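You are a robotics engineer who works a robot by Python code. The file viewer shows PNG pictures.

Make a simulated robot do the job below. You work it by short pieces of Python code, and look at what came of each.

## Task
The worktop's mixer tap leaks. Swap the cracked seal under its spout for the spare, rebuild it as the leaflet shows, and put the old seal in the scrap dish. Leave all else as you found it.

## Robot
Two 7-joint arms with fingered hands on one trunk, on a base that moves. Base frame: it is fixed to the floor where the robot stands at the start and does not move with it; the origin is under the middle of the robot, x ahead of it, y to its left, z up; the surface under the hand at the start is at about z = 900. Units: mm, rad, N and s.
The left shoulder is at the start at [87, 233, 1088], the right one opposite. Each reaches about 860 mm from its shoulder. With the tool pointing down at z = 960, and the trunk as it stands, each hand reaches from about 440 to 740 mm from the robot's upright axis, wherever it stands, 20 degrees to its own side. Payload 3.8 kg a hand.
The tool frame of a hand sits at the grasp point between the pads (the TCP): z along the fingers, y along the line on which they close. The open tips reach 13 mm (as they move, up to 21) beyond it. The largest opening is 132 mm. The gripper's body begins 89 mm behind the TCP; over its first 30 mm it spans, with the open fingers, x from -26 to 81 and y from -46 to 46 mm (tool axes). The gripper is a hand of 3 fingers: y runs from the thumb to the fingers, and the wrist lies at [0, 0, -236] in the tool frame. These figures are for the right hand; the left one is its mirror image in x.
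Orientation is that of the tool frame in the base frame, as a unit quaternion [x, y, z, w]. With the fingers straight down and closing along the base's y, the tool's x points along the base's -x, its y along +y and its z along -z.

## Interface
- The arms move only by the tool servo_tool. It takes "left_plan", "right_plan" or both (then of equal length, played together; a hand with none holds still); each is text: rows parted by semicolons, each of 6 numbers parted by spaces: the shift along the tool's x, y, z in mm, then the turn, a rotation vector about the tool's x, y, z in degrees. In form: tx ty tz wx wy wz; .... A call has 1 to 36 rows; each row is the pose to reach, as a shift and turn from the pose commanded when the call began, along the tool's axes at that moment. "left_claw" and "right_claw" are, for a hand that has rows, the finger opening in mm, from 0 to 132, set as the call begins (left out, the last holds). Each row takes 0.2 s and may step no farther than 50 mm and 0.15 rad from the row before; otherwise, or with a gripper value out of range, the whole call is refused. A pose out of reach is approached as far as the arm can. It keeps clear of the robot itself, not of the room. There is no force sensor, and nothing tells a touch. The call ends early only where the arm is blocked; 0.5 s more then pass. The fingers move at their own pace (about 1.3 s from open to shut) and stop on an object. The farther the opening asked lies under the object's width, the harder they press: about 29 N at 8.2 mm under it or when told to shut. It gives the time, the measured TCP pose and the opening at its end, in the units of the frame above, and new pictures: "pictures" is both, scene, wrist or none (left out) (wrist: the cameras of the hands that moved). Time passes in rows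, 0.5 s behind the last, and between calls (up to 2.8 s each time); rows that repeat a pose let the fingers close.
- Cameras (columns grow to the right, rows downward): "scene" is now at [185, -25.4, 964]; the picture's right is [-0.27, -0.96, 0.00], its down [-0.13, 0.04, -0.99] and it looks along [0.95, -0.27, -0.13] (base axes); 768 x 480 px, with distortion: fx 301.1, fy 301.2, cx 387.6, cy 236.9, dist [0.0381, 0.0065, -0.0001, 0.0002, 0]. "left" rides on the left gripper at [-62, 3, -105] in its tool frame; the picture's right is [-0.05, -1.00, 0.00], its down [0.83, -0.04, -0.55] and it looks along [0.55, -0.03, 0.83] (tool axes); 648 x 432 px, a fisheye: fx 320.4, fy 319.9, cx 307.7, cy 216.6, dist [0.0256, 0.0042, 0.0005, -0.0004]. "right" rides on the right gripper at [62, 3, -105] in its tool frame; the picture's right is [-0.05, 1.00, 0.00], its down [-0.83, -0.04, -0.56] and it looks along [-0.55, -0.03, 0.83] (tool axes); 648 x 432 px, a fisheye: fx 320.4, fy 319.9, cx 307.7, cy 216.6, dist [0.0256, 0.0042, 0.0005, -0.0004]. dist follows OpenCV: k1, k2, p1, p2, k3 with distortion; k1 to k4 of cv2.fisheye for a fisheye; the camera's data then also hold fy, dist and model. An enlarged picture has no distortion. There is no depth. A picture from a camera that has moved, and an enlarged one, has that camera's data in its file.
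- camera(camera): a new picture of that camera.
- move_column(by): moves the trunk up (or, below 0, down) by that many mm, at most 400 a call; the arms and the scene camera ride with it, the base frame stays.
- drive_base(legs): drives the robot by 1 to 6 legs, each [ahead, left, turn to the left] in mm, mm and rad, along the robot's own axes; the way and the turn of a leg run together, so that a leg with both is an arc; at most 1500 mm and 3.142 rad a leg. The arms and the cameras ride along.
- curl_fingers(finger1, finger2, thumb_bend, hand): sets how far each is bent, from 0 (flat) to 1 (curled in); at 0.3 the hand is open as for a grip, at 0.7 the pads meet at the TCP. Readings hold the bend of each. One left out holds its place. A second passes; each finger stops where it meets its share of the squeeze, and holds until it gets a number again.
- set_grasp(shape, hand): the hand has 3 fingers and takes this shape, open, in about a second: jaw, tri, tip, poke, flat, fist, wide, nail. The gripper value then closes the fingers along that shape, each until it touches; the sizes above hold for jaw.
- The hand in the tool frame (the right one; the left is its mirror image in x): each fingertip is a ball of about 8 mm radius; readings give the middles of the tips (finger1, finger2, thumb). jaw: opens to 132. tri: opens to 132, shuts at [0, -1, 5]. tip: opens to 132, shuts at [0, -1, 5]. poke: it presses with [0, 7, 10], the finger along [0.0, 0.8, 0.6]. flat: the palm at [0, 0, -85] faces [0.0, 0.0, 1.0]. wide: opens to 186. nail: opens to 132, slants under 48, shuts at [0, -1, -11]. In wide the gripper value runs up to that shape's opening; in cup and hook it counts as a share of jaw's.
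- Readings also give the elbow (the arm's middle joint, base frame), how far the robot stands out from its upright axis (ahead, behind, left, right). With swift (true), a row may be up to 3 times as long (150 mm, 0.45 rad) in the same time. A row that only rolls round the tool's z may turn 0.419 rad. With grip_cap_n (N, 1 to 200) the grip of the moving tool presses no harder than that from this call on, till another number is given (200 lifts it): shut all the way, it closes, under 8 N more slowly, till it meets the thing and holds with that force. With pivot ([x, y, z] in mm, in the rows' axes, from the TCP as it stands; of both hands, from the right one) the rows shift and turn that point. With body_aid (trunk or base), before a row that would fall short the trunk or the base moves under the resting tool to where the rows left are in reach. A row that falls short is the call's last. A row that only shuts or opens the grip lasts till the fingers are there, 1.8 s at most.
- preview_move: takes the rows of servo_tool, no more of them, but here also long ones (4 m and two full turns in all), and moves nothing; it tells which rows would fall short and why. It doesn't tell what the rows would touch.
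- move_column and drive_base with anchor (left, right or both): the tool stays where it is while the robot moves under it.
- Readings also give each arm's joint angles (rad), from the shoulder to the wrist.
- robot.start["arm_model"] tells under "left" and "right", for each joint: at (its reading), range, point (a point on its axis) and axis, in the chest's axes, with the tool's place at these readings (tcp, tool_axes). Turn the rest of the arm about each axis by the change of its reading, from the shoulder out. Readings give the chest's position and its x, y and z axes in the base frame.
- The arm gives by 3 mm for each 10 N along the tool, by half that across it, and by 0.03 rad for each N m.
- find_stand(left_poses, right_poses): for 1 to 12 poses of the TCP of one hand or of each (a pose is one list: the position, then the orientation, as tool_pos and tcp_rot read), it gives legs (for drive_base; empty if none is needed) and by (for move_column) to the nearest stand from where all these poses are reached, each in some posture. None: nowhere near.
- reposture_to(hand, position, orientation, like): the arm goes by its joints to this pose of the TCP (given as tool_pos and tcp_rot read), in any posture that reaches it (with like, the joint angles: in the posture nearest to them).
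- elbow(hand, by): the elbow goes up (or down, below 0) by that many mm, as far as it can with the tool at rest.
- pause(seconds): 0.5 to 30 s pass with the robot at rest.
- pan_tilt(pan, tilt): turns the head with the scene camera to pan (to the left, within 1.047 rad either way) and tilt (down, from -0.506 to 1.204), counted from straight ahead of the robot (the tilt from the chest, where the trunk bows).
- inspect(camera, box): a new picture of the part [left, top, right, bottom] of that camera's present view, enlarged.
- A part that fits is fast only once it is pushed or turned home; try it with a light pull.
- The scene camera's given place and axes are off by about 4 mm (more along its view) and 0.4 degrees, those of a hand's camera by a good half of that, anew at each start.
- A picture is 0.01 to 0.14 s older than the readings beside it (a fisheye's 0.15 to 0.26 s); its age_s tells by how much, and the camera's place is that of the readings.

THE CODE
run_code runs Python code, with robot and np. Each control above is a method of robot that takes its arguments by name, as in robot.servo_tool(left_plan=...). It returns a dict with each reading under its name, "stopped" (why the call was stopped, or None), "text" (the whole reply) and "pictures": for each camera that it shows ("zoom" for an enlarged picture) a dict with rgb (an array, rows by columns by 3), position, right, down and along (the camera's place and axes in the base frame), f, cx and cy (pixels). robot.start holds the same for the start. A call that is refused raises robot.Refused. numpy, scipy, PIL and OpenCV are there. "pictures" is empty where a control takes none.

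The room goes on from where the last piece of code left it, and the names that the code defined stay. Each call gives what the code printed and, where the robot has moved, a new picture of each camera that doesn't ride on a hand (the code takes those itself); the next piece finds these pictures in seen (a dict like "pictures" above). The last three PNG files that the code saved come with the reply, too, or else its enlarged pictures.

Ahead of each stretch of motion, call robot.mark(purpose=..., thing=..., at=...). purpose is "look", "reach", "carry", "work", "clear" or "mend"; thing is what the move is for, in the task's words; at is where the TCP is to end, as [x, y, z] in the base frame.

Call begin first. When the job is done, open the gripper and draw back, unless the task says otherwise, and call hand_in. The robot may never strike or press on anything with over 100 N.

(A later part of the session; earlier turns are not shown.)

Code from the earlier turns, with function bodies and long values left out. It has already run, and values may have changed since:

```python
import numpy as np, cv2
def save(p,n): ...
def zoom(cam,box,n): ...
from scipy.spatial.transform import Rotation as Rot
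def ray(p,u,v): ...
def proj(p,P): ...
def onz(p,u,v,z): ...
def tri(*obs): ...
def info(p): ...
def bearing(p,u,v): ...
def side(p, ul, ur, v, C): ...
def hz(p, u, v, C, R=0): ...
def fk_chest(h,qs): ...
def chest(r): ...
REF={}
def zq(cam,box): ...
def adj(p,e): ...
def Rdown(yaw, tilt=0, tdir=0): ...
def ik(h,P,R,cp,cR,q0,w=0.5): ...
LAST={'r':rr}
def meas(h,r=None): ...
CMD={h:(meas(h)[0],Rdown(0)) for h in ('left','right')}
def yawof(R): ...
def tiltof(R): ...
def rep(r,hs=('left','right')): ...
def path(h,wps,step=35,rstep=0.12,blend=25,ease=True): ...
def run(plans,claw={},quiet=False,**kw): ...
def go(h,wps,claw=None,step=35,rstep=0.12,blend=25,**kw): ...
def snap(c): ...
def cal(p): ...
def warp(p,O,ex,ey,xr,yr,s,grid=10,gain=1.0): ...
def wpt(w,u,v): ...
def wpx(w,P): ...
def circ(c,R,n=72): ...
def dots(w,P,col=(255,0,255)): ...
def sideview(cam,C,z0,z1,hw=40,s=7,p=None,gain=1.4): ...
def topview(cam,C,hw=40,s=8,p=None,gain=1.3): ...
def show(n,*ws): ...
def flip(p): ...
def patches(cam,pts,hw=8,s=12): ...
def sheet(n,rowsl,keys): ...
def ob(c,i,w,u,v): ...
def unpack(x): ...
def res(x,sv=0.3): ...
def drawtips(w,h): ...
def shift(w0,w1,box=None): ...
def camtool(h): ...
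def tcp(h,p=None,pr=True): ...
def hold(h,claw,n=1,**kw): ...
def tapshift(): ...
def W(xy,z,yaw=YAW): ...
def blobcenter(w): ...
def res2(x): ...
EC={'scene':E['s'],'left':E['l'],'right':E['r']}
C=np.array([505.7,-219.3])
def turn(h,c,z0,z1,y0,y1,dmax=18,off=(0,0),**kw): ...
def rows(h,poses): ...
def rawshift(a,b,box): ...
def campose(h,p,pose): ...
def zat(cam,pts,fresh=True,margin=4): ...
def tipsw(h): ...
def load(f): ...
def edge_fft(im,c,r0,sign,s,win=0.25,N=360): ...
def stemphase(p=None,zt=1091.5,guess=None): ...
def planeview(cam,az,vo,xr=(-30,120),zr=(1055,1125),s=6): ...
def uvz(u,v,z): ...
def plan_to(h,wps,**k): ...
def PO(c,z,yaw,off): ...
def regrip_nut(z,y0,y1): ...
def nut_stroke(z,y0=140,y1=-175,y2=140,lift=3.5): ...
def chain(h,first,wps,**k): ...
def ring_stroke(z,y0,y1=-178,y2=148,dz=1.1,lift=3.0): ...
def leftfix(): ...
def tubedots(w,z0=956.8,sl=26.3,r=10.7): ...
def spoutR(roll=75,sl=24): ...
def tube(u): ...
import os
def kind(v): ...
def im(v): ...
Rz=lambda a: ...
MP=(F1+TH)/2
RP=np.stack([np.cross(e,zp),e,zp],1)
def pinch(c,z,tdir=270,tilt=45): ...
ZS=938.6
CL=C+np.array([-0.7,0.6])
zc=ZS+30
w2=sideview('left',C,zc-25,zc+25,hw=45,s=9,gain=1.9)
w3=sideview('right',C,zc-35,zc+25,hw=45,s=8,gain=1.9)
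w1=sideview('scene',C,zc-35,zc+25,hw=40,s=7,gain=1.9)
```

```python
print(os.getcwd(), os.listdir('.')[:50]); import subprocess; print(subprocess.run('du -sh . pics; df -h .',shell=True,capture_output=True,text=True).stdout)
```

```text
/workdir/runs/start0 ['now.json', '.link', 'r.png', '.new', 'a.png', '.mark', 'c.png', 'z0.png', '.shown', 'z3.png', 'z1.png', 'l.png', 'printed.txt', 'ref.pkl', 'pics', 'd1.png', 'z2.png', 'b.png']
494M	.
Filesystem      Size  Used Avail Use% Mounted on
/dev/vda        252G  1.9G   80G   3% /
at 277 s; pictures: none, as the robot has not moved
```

View /workdir/runs/start0/d1.png

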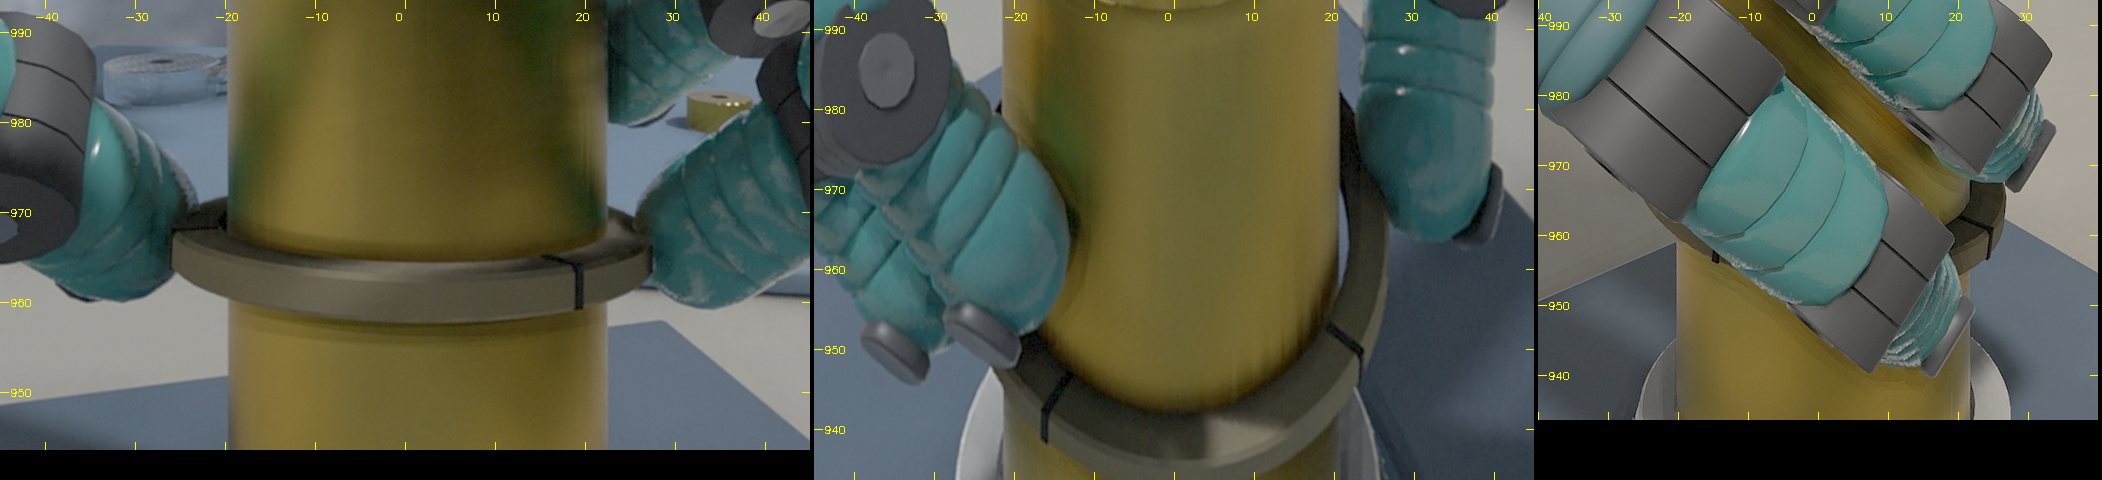

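```python
CL=C+np.array([-1.0,0.25])
r=go('left',[pinch(CL,1022)],step=8)
def ringviews(zc,f='b.png'):
    w2=sideview('left',C,zc-25,zc+25,hw=42,s=8,gain=1.9); w3=sideview('right',C,zc-30,zc+25,hw=42,s=7,gain=1.9); w1=sideview('scene',C,zc-28,zc+27,hw=40,s=7,gain=1.9)
    show(f,w2,w3,w1); return w2,w3,w1
_=ringviews(1022)
```

```text
t=279.4 stopped=None chest=[93.0, -101.1, 1183.7]
 left p=[506.8, -218.9, 1030.7] d=[1.3, 2.2, 2.3] yaw=96.4 lean=[-0.024, -0.705] open=44.8 tips=[[-12.8, 30.5, 4.5], [12.1, 31.0, 4.6], [-0.2, -31.7, 3.8]] q=[1.54, 0.72, -1.22, 1.85, -1.42, 0.82, 1.54]
at 279 s; pictures: scene, b.png
```

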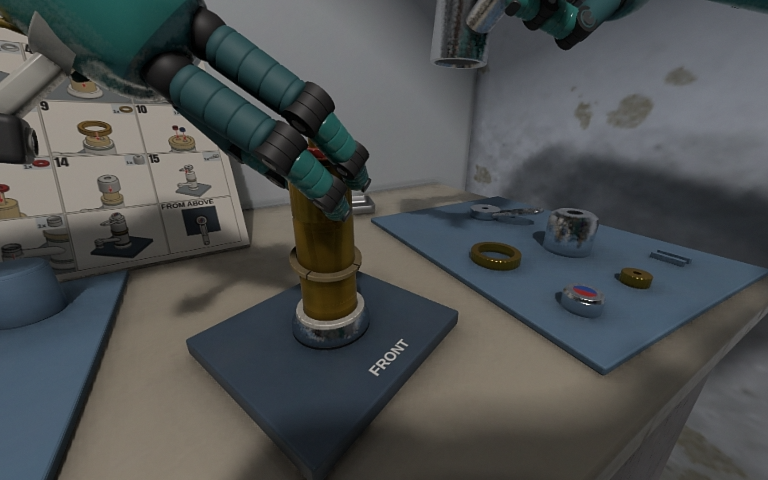

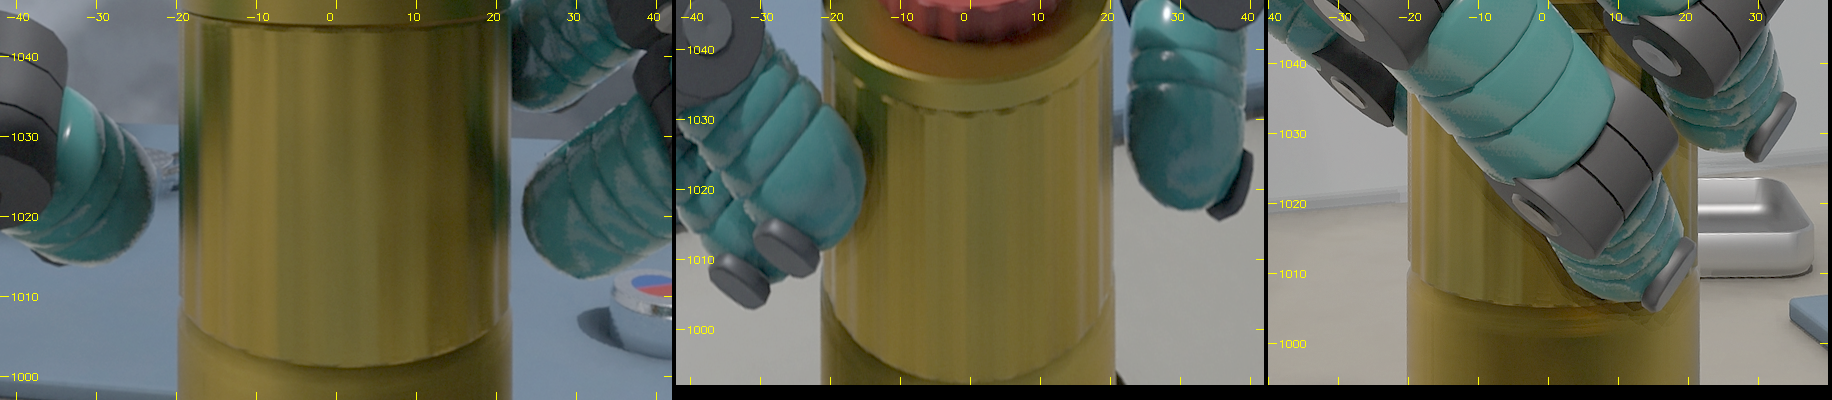

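```python
w1=sideview('scene',C,950,1015,hw=36,s=12,gain=1.7); w3=sideview('right',C,945,1020,hw=36,s=12,gain=1.7); w2=sideview('left',C,950,1015,hw=36,s=12,gain=1.7)
show('b.png',w1,w3); show('c.png',w2)
```

```text
at 279 s; pictures: b.png, c.png
```

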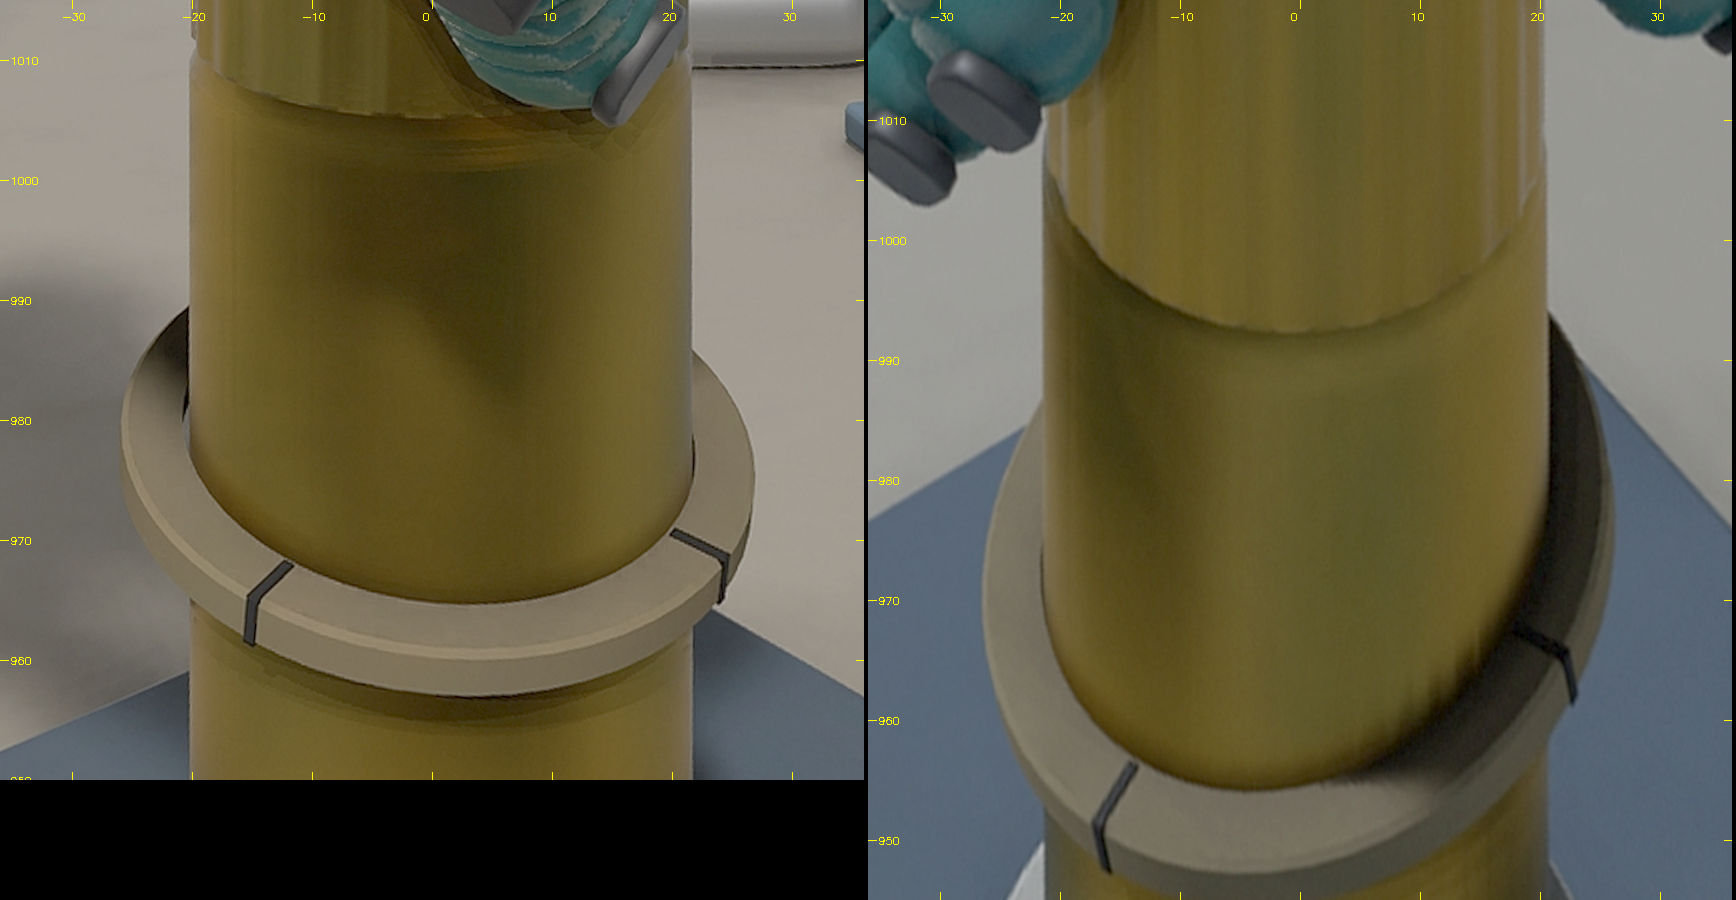

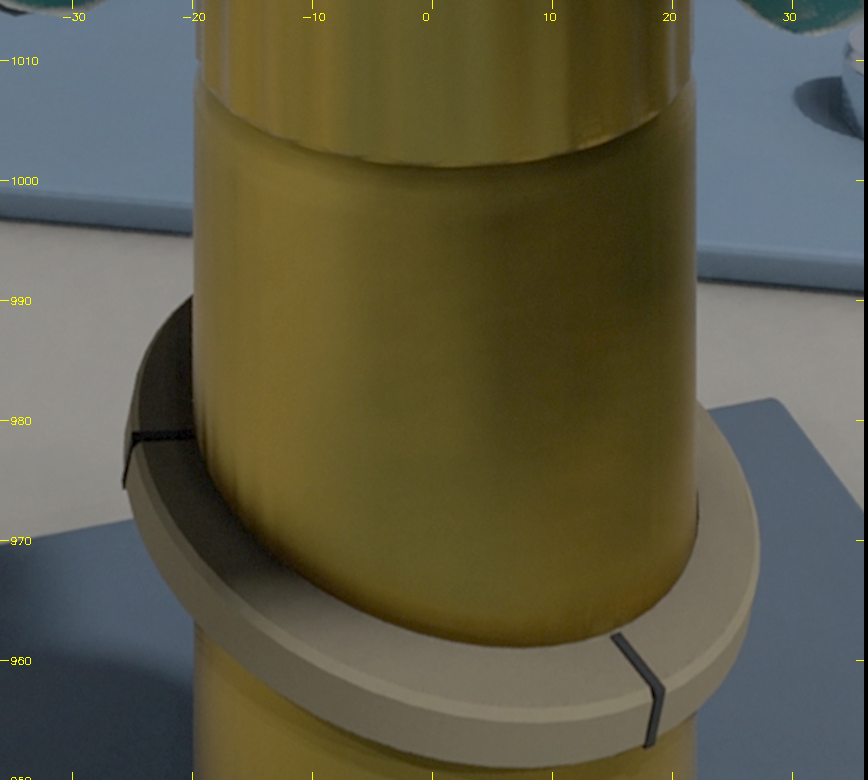

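```python
def oncyl(w,u,v,R=26.0,far=False):
    o=w['p']['position']; d=wpt(w,u,v)-o; d/=np.linalg.norm(d); a=d[:2]@d[:2]; b=2*(o[:2]-C)@d[:2]; c=(o[:2]-C)@(o[:2]-C)-R*R
    D=max(b*b-4*a*c,0); t=(-b+(1 if far else -1)*np.sqrt(D))/(2*a); return o+t*d
pts=[oncyl(w1,252,597),oncyl(w1,725,555),oncyl(w1,450,655),oncyl(w2,660,692),oncyl(w2,450,712),oncyl(w2,250,630),oncyl(w3,234,825),oncyl(w3,694,648),oncyl(w3,430,868)]
pts=np.array(pts)-np.r_[C,0]; print(pts.round(1))
A_=np.c_[pts[:,:2],np.ones(len(pts))]; co=np.linalg.lstsq(A_,pts[:,2],rcond=None)[0]; print(co,(A_@co-pts[:,2]).round(1))
print(LAST['r']['left_bend'],LAST['r']['left_opening'])
```

```text
[[-16.8  19.8 977.2]
 [-18.9 -17.9 975.1]
 [-25.    7.  975. ]
 [-17.6  19.1 975.8]
 [ -3.8  25.7 979.1]
 [  9.8  24.1 981.9]
 [-20.1 -16.5 973. ]
 [ 15.7 -20.7 981.8]
 [ -6.8 -25.1 974.9]]
[  0.2013   0.0546 978.8674] [-0.7 -1.  -0.8  0.5  0.4  0.3  0.9 -0.9  1.2]
[0.56, 0.56, 0.57] 44.8
at 279 s; pictures: none, as the robot has not moved
```

```python
def pinch2(c,z,tdir=270,rv=(0,0,0),tilt=45):
    R=Rot.from_rotvec(np.radians(rv)).as_matrix()@Rdown(tdir-180,tilt,tdir)@RP.T
    return (np.r_[np.array(c,float)[:2],z]-R@MP,R)
CL=C+np.array([-1.0,0.3]); G=pinch2(CL,975.6,rv=(0,-11,0))
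robot.mark(purpose='mend',thing='cracked seal',at=list(map(float,G[0])))
r=go('left',[pinch2(CL,1000,rv=(0,-7,0)),G],claw=61,step=11,rstep=0.06,blend=8,grip_cap_n=14)
_=ringviews(978)
```

```text
t=281.2 stopped=None chest=[92.4, -101.1, 1184.1]
 left p=[505.1, -219.8, 983.4] d=[0.8, 1.2, 1.4] yaw=96.3 lean=[0.111, -0.708] open=60.4 tips=[[-12.8, 38.0, 5.0], [13.2, 37.2, 5.2], [-0.2, -38.9, 4.7]] q=[1.49, 0.73, -1.34, 1.96, -1.81, 0.69, 1.7]
at 281 s; pictures: scene, b.png
```

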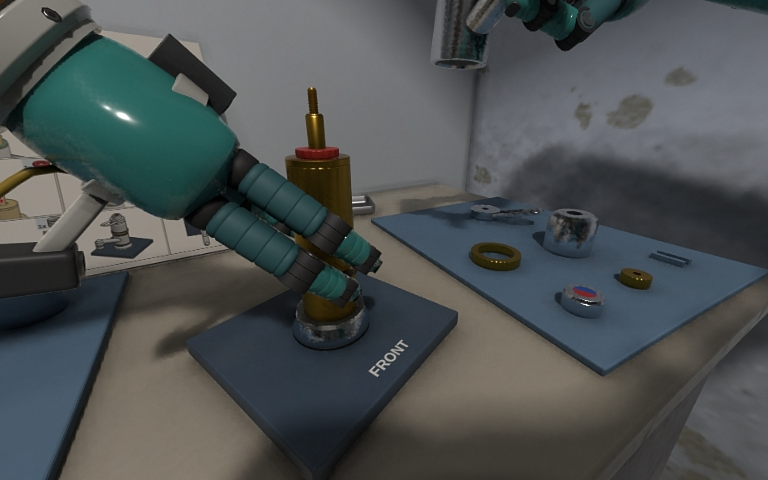

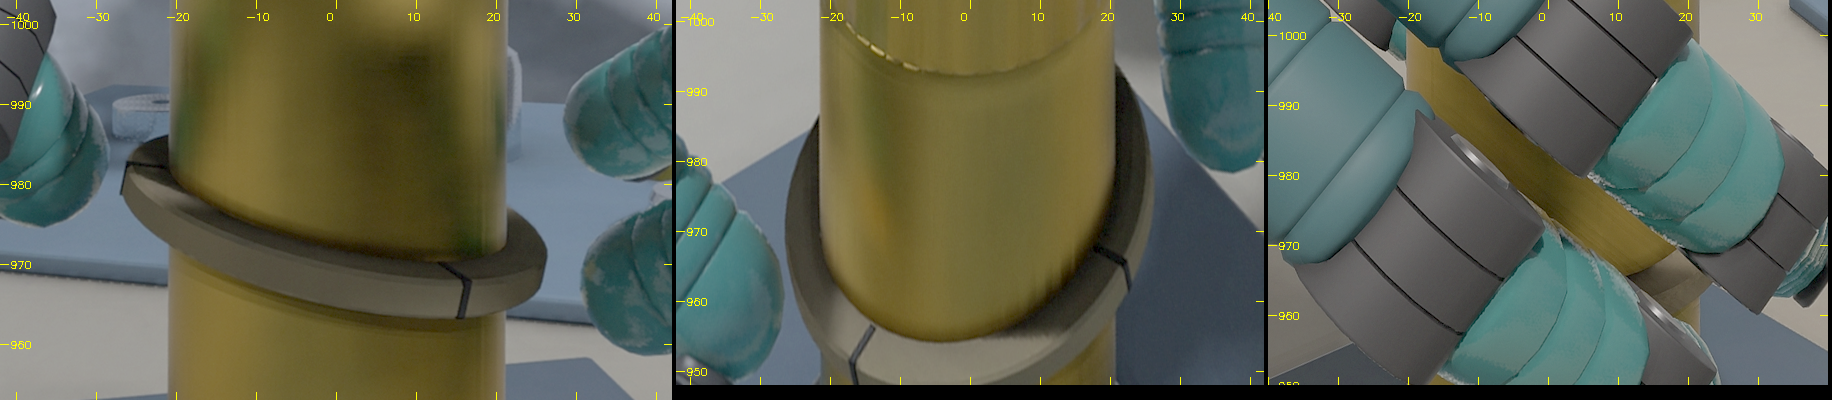

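```python
r=robot.curl_fingers(finger1=0.61,thumb_bend=0.61,hand='left'); LAST['r']=r
rep(r,['left']); print(r['left_bend'], r['text'][:200])
_=ringviews(978)
```

```text
t=282.3 stopped=None chest=[93.7, -100.8, 1183.8]
 left p=[509.7, -218.3, 984.1] d=[5.4, 2.7, 2.1] yaw=96.4 lean=[0.116, -0.709] open=48.1 tips=[[-12.5, 33.9, 6.6], [13.2, 37.2, 5.2], [-0.1, -28.4, 5.2]] q=[1.49, 0.73, -1.33, 1.96, -1.81, 0.69, 1.7]
[0.54, 0.52, 0.59] t: 282.3
left_tool_pos: [509.7, -218.3, 984.1]
left_tcp_rot: [0.68, -0.621, 0.306, 0.242]
left_opening: 48.1
left_shape: fingers
left_bend: [0.54, 0.52, 0.59]
left_fingertips: [[-12.5, 33.9, 6.6], [13
at 282 s; pictures: scene, b.png
```

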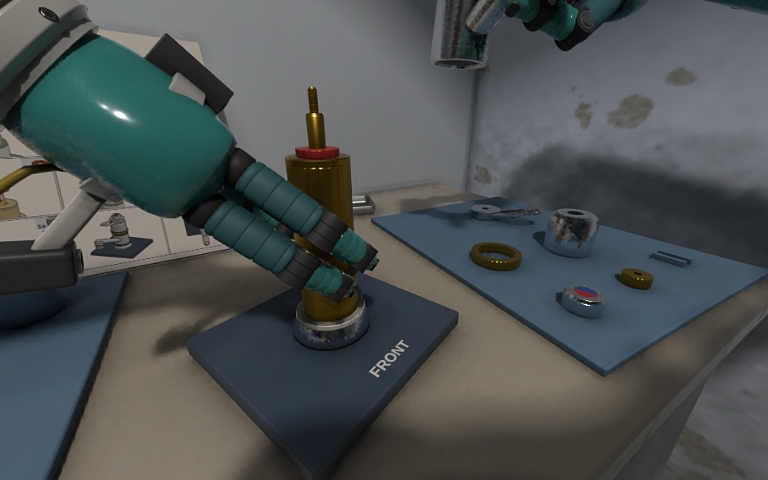

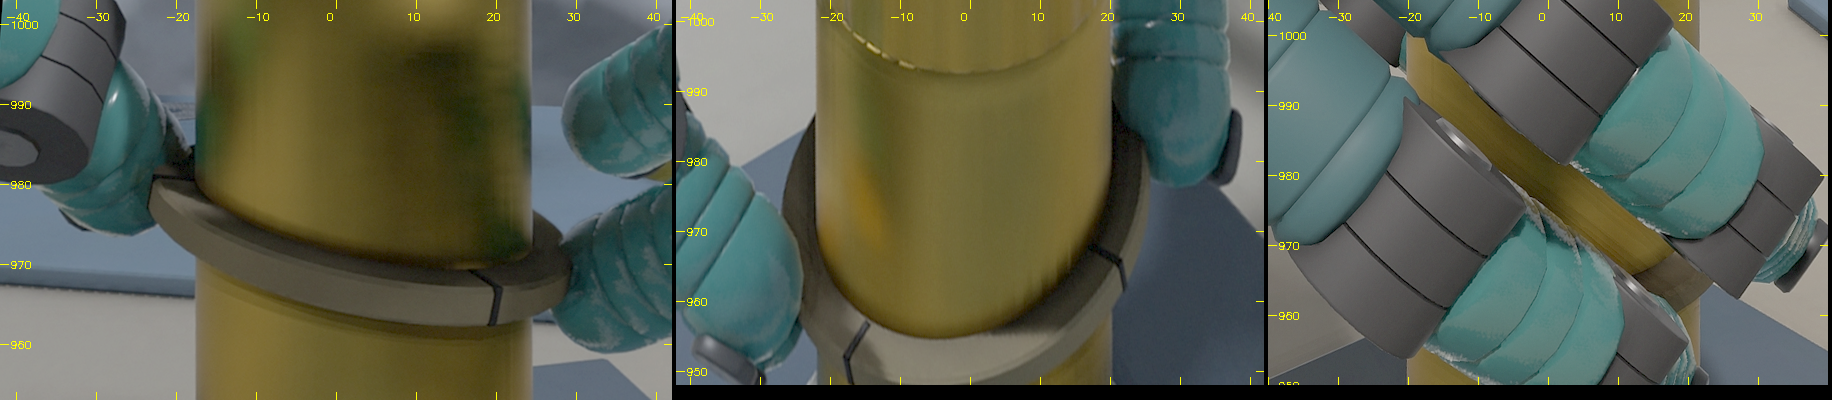

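```python
G=CMD['left']; ex=np.array([np.cos(np.radians(11)),0,np.sin(np.radians(11))])
r=run({'left':[(G[0]+ex*k,G[1]) for k in (2.2,4.5)]}); print(r['left_bend'])
def edges(w,z,lo=-30,hi=30):
    v=int((w['yr'][1]-z)*w['s']); a=w['raw'][v-6:v+6].astype(float).mean(0); g=a[:,0]+a[:,1]-2*a[:,2]; g=np.convolve(g,np.ones(3)/3,'same'); d=np.gradient(g); xs=w['xr'][0]+np.arange(len(g))/w['s']
    L=(xs>lo)&(xs<lo+16); Rr=(xs<hi)&(xs>hi-16)
    return xs[L][np.argmax(d[L])],xs[Rr][np.argmin(d[Rr])]
w2,w3,w1=ringviews(978); print(edges(w2,995))
```

```text
t=283.0 stopped=None chest=[93.2, -100.8, 1183.8]
 left p=[510.3, -220.2, 983.2] d=[1.6, 0.8, 0.3] yaw=96.3 lean=[0.113, -0.71] open=48.5 tips=[[-12.4, 36.9, 7.3], [13.2, 37.2, 5.2], [0.2, -26.4, 3.4]] q=[1.49, 0.73, -1.33, 1.94, -1.78, 0.69, 1.67]
[0.52, 0.52, 0.6]
(np.float64(-19.875), np.float64(21.875))
at 283 s; pictures: scene, b.png
```

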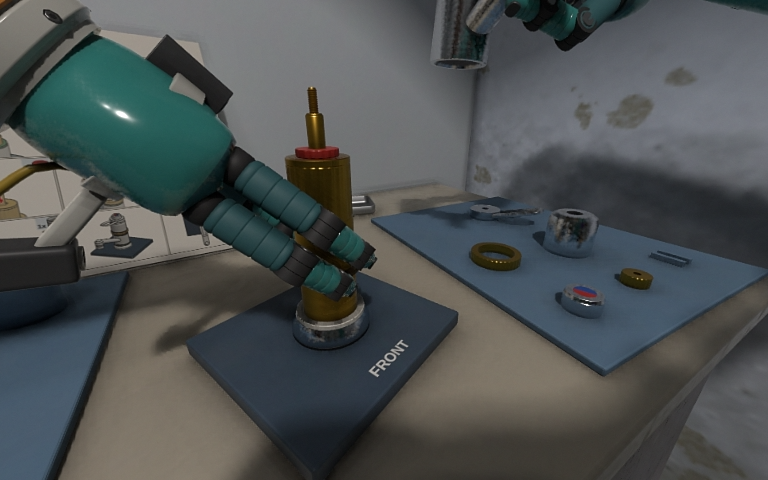

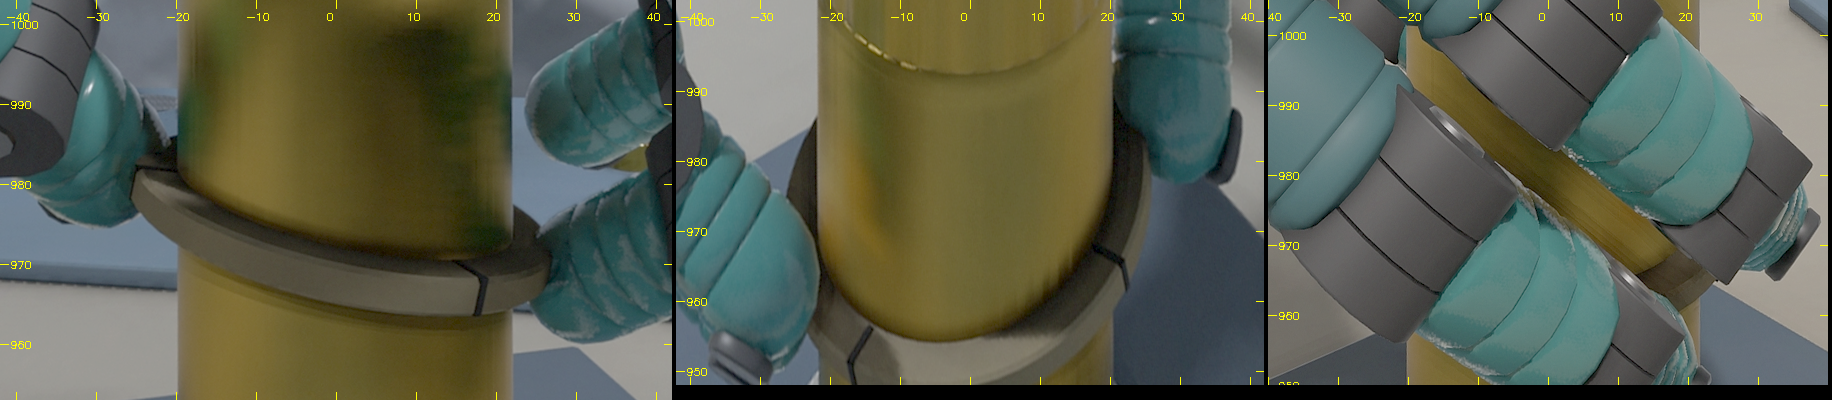

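```python
G=CMD['left']; P1=G[0]+ex*1.5; RC=G[1].T@(np.r_[CL,976.6]-P1); print(RC)
def ringpose(c,z,rv=(0,0,0),tdir=270,tilt=45):
    R=Rot.from_rotvec(np.radians(rv)).as_matrix()@Rdown(tdir-180,tilt,tdir)@RP.T
    return (np.r_[np.array(c,float)[:2],z]-R@RC,R)
robot.mark(purpose='work',thing='cracked seal',at=list(map(float,ringpose(CL,1110)[0])))
ps=[ringpose(CL,976.6+dz,(0,a,0)) for dz,a in [(0.3,-10.3),(1.6,-7.5),(3.2,-4),(5,-1),(7,0.3),(10,0.3)]]
r=run({'left':ps}); print(r['left_bend'])
w2,w3,w1=ringviews(987); print(edges(w2,1003))
```

```text
[-6.3573  5.504   2.5399]
t=284.5 stopped=None chest=[93.4, -100.6, 1183.5]
 left p=[511.6, -218.9, 992.2] d=[0.3, 2.1, 0.2] yaw=96.3 lean=[-0.029, -0.708] open=48.5 tips=[[-11.7, 37.8, 7.3], [13.2, 37.2, 5.2], [-0.1, -23.4, 3.7]] q=[1.5, 0.7, -1.28, 1.81, -1.44, 0.75, 1.48]
[0.51, 0.52, 0.6]
(np.float64(-20.25), np.float64(21.75))
at 285 s; pictures: scene, b.png
```

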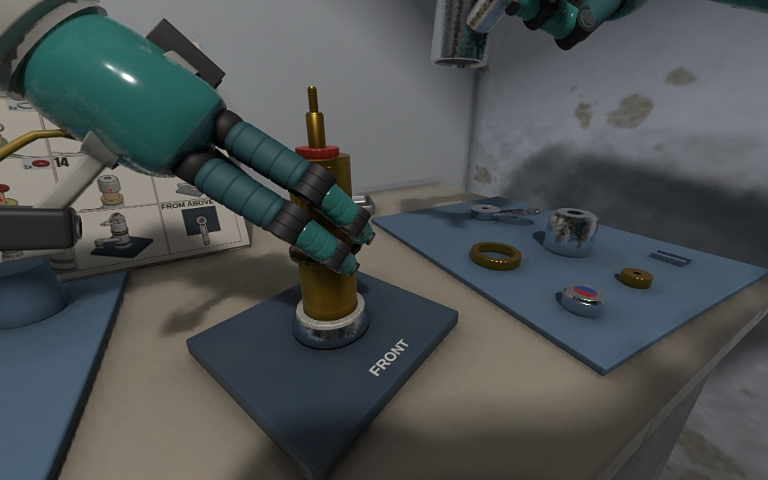

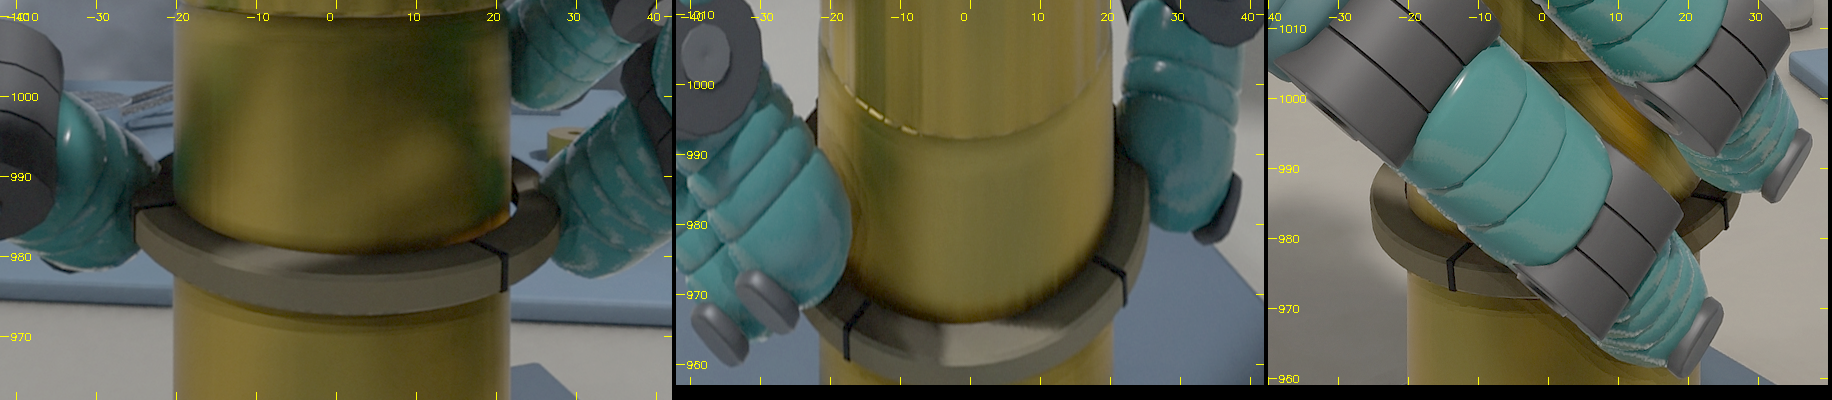

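```python
CL=C+np.array([-0.2,0.3])
r=go('left',[ringpose(CL,990),ringpose(CL,1022)],step=7,blend=3); print(r['left_bend'])
w2,w3,w1=ringviews(1022); print(edges(w2,1035))
```

```text
t=286.2 stopped=None chest=[93.2, -100.7, 1183.5]
 left p=[514.5, -218.7, 1027.5] d=[2.4, 2.3, 0.1] yaw=96.2 lean=[-0.028, -0.706] open=48.5 tips=[[-12.0, 39.0, 7.1], [13.2, 37.2, 5.2], [-0.3, -22.6, 2.4]] q=[1.55, 0.72, -1.24, 1.82, -1.38, 0.8, 1.5]
[0.51, 0.52, 0.61]
(np.float64(-19.875), np.float64(21.375))
at 286 s; pictures: scene, b.png
```

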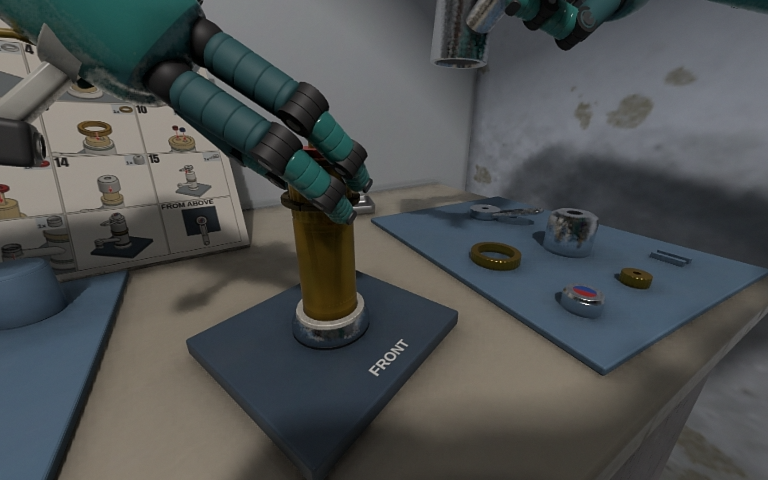

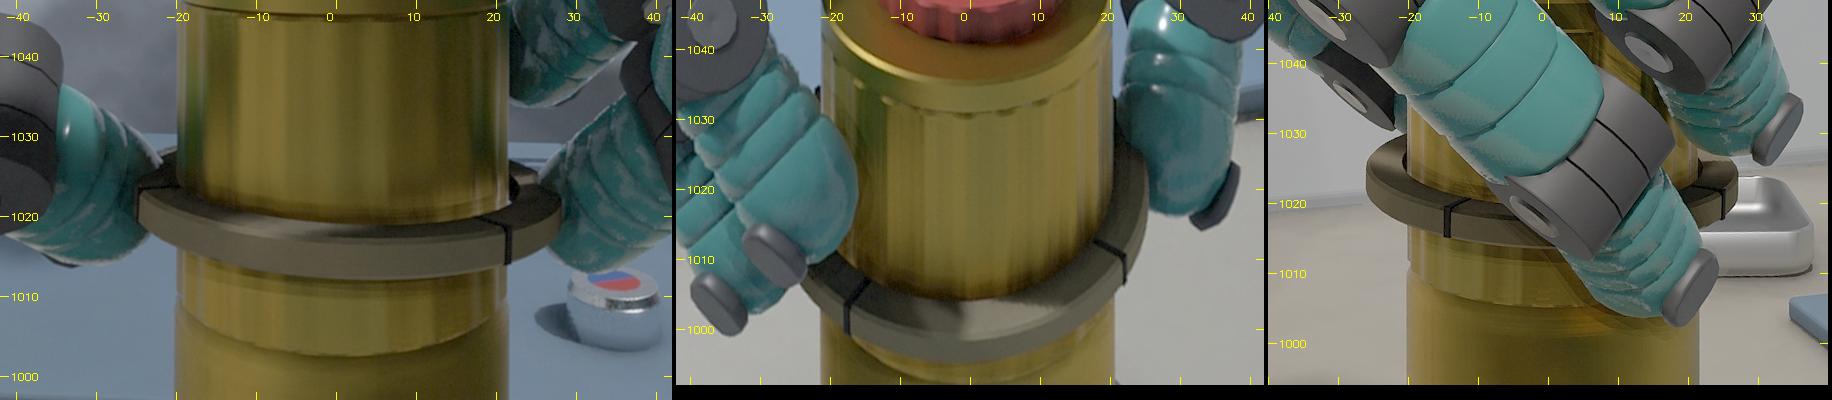

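```python
CL=C+np.array([0.3,0.3])
r=go('left',[ringpose(CL,1062)],step=8,blend=3); print(r['left_bend'])
w2,w3,w1=ringviews(1062); print(edges(w2,1042)); REF['old_up']=(w2,w3,w1,CMD['left'])
```

```text
t=287.9 stopped=None chest=[93.2, -100.6, 1183.5]
 left p=[513.3, -217.6, 1067.2] d=[0.7, 3.4, -0.2] yaw=96.2 lean=[-0.028, -0.706] open=48.5 tips=[[-12.0, 39.0, 7.1], [13.2, 37.2, 5.2], [-0.3, -22.6, 2.4]] q=[1.61, 0.74, -1.19, 1.82, -1.32, 0.86, 1.51]
[0.51, 0.52, 0.61]
(np.float64(-19.625), np.float64(21.375))
at 288 s; pictures: scene, b.png
```

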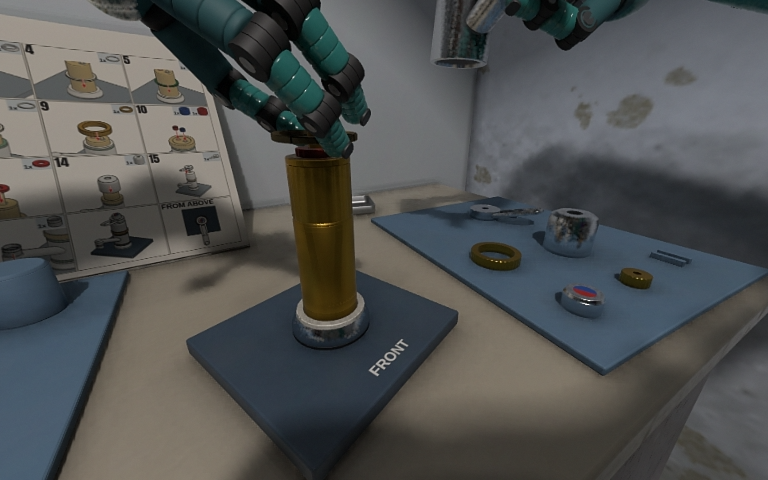

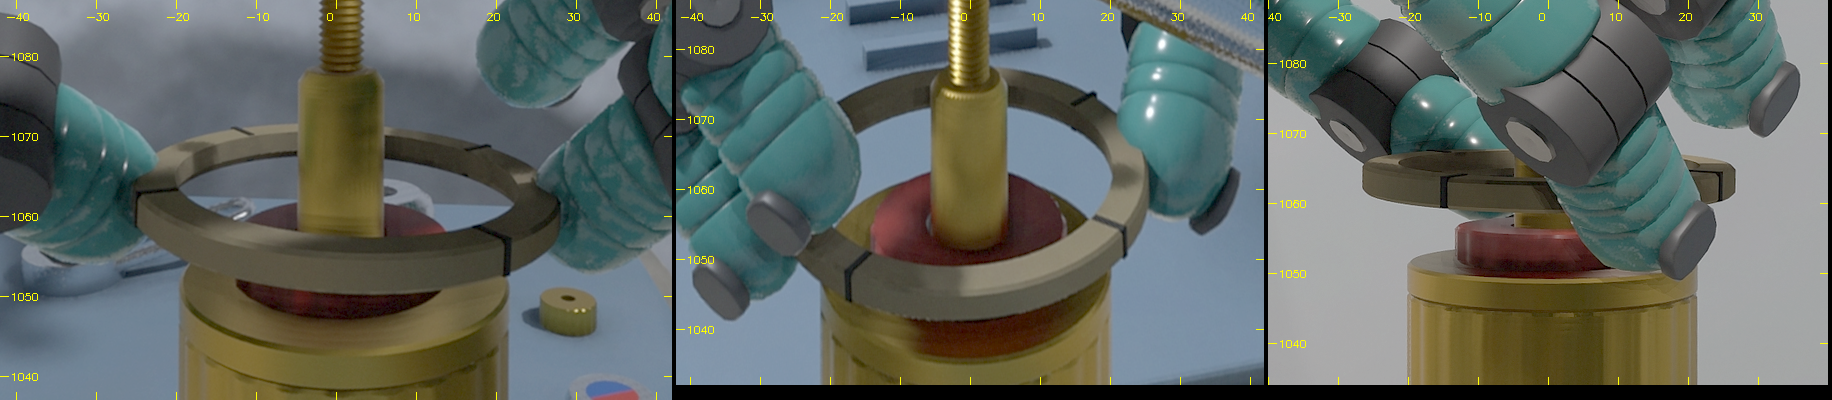

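```python
robot.mark(purpose='look',thing='spare seal and rails',at=list(map(float,CMD['left'][0])))
r=robot.pan_tilt(pan=0.75,tilt=0.38); LAST['r']=r; print(r['text'][-700:])
w=topview('scene',[535,145,916.3],hw=110,s=4.5); show('b.png',w)
```

```text
4, -1.196, 1.819, -1.328, 0.857, 1.515]
left_elbow: [442.1, 237.8, 1216.5]
right_tool_pos: [500.7, -380.0, 1164.5]
right_tcp_rot: [0.213, 0.75, 0.615, -0.118]
right_opening: 17.3
right_shape: jaw
right_bend: [0.67, 0.67, 0.65]
right_fingertips: [[12.2, 14.8, 3.9], [-11.8, 13.9, 4.2], [-0.2, -17.3, 4.1]]
right_joint angles: [0.403, 1.232, 0.155, 1.721, 2.525, -1.4, -0.585]
right_elbow: [211.1, -639.9, 1093.6]
trunk travel left (down, up): [-482.0, 0.0]
robot x, y, heading: [110.8, -99.0, -0.003]
stands out: [470.0, 280.0, 395.0, 609.0]
chest position: [93.3, -100.7, 1183.5]
chest axes: [[0.9927, -0.0014, -0.1208], [0.0014, 1.0, 0.0001], [0.1208, -0.0003, 0.9927]]
head pan, tilt: [0.749, 0.38]
at 290 s; pictures: scene, b.png
```

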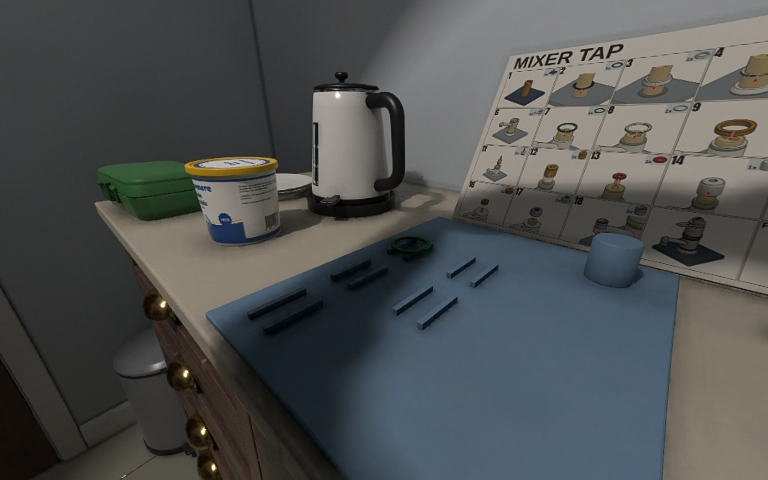

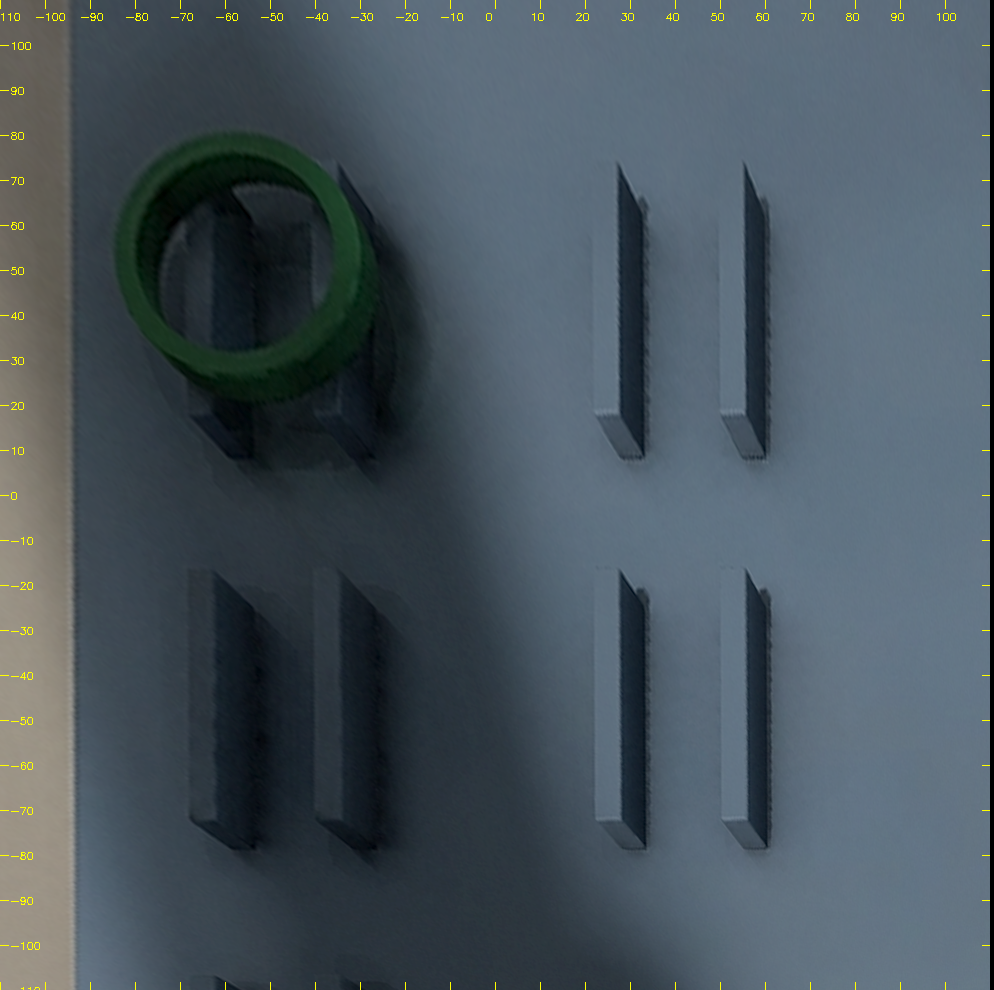

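```python
print(EC)
ps_=cal(dict(snap('scene'),cam='scene')); print(ps_['position'])
for n,(u,v) in dict(tubL=(210,238),tubN=(245,246),tubR=(281,232),ketL=(308,209),ketN=(352,217),ketR=(395,207),leafL=(454,219),leafR=(767,293),matFL=(441,217),matNL=(207,313)).items(): print(n,onz(ps_,u,v,903).round(0))
w=topview('right',[535,145,916.3],hw=110,s=4.5); show('b.png',w)
```

```text
{'scene': array([-2.5423,  0.355 , 10.5891, -0.0057, -0.0002, -0.0006]), 'left': array([ 0.2316,  0.347 , -0.7683, -0.0034, -0.0052, -0.0038]), 'right': array([ 1.2342,  1.7366, -1.0972, -0.001 ,  0.0012,  0.0017])}
[ 293.7837  -28.7374 1076.9423]
tubL [423. 455. 903.]
tubN [445. 387. 903.]
tubR [507. 401. 903.]
ketL [608. 478. 903.]
ketN [634. 376. 903.]
ketR [736. 361. 903.]
leafL [751. 233. 903.]
leafR [ 758. -119.  903.]
matFL [745. 257. 903.]
matNL [354. 258. 903.]
at 290 s; pictures: b.png
```

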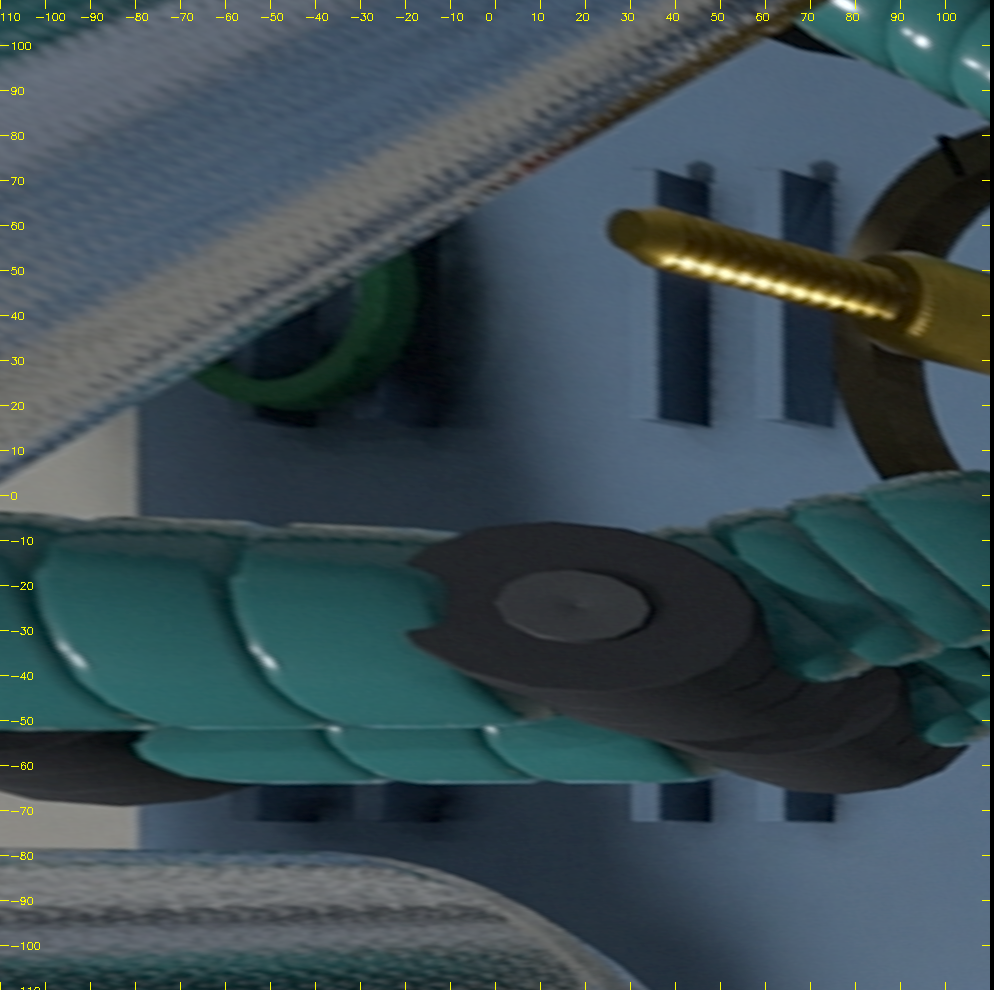

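```python
RAIL=np.array([490.,100.])
wps=[ringpose(CL,1116),ringpose((499,-90),1090),ringpose(RAIL,975),ringpose(RAIL,934)]
ps,t=plan_to('left',wps,step=30,blend=22); print(len(ps),t[:80])
print([ (p+R@RC-np.r_[C,0]).round(0).tolist() for p,R in ps[:6]])
robot.mark(purpose='carry',thing='cracked seal',at=list(map(float,ringpose(RAIL,920.5)[0])))
r=run({'left':ps})
wl=topview('left',np.r_[RAIL,916.3],hw=55,s=8,gain=1.9); ws=topview('scene',np.r_[RAIL,916.3],hw=55,s=8,gain=1.9)
show('b.png',wl,ws); w2=sideview('left',RAIL,895,955,hw=55,s=9,gain=1.9); show('c.png',w2)
```

```text
17 every row is in reach
left fingertips at the last pose, as now bent (base frame)
[[0.0, 0.0, 1078.0], [0.0, 3.0, 1104.0], [-1.0, 19.0, 1112.0], [-2.0, 47.0, 1107.0], [-4.0, 75.0, 1101.0], [-5.0, 103.0, 1095.0]]
t=293.5 stopped=None chest=[93.1, -100.0, 1183.9]
 left p=[498.2, 99.5, 938.0] d=[1.6, 1.5, -1.4] yaw=96.4 lean=[-0.025, -0.704] open=48.1 tips=[[-12.0, 39.0, 7.1], [13.2, 37.2, 5.2], [-0.3, -22.6, 2.4]] q=[0.92, 1.44, -0.99, 1.93, -0.93, 0.94, 0.56]
at 294 s; pictures: scene, b.png, c.png
```

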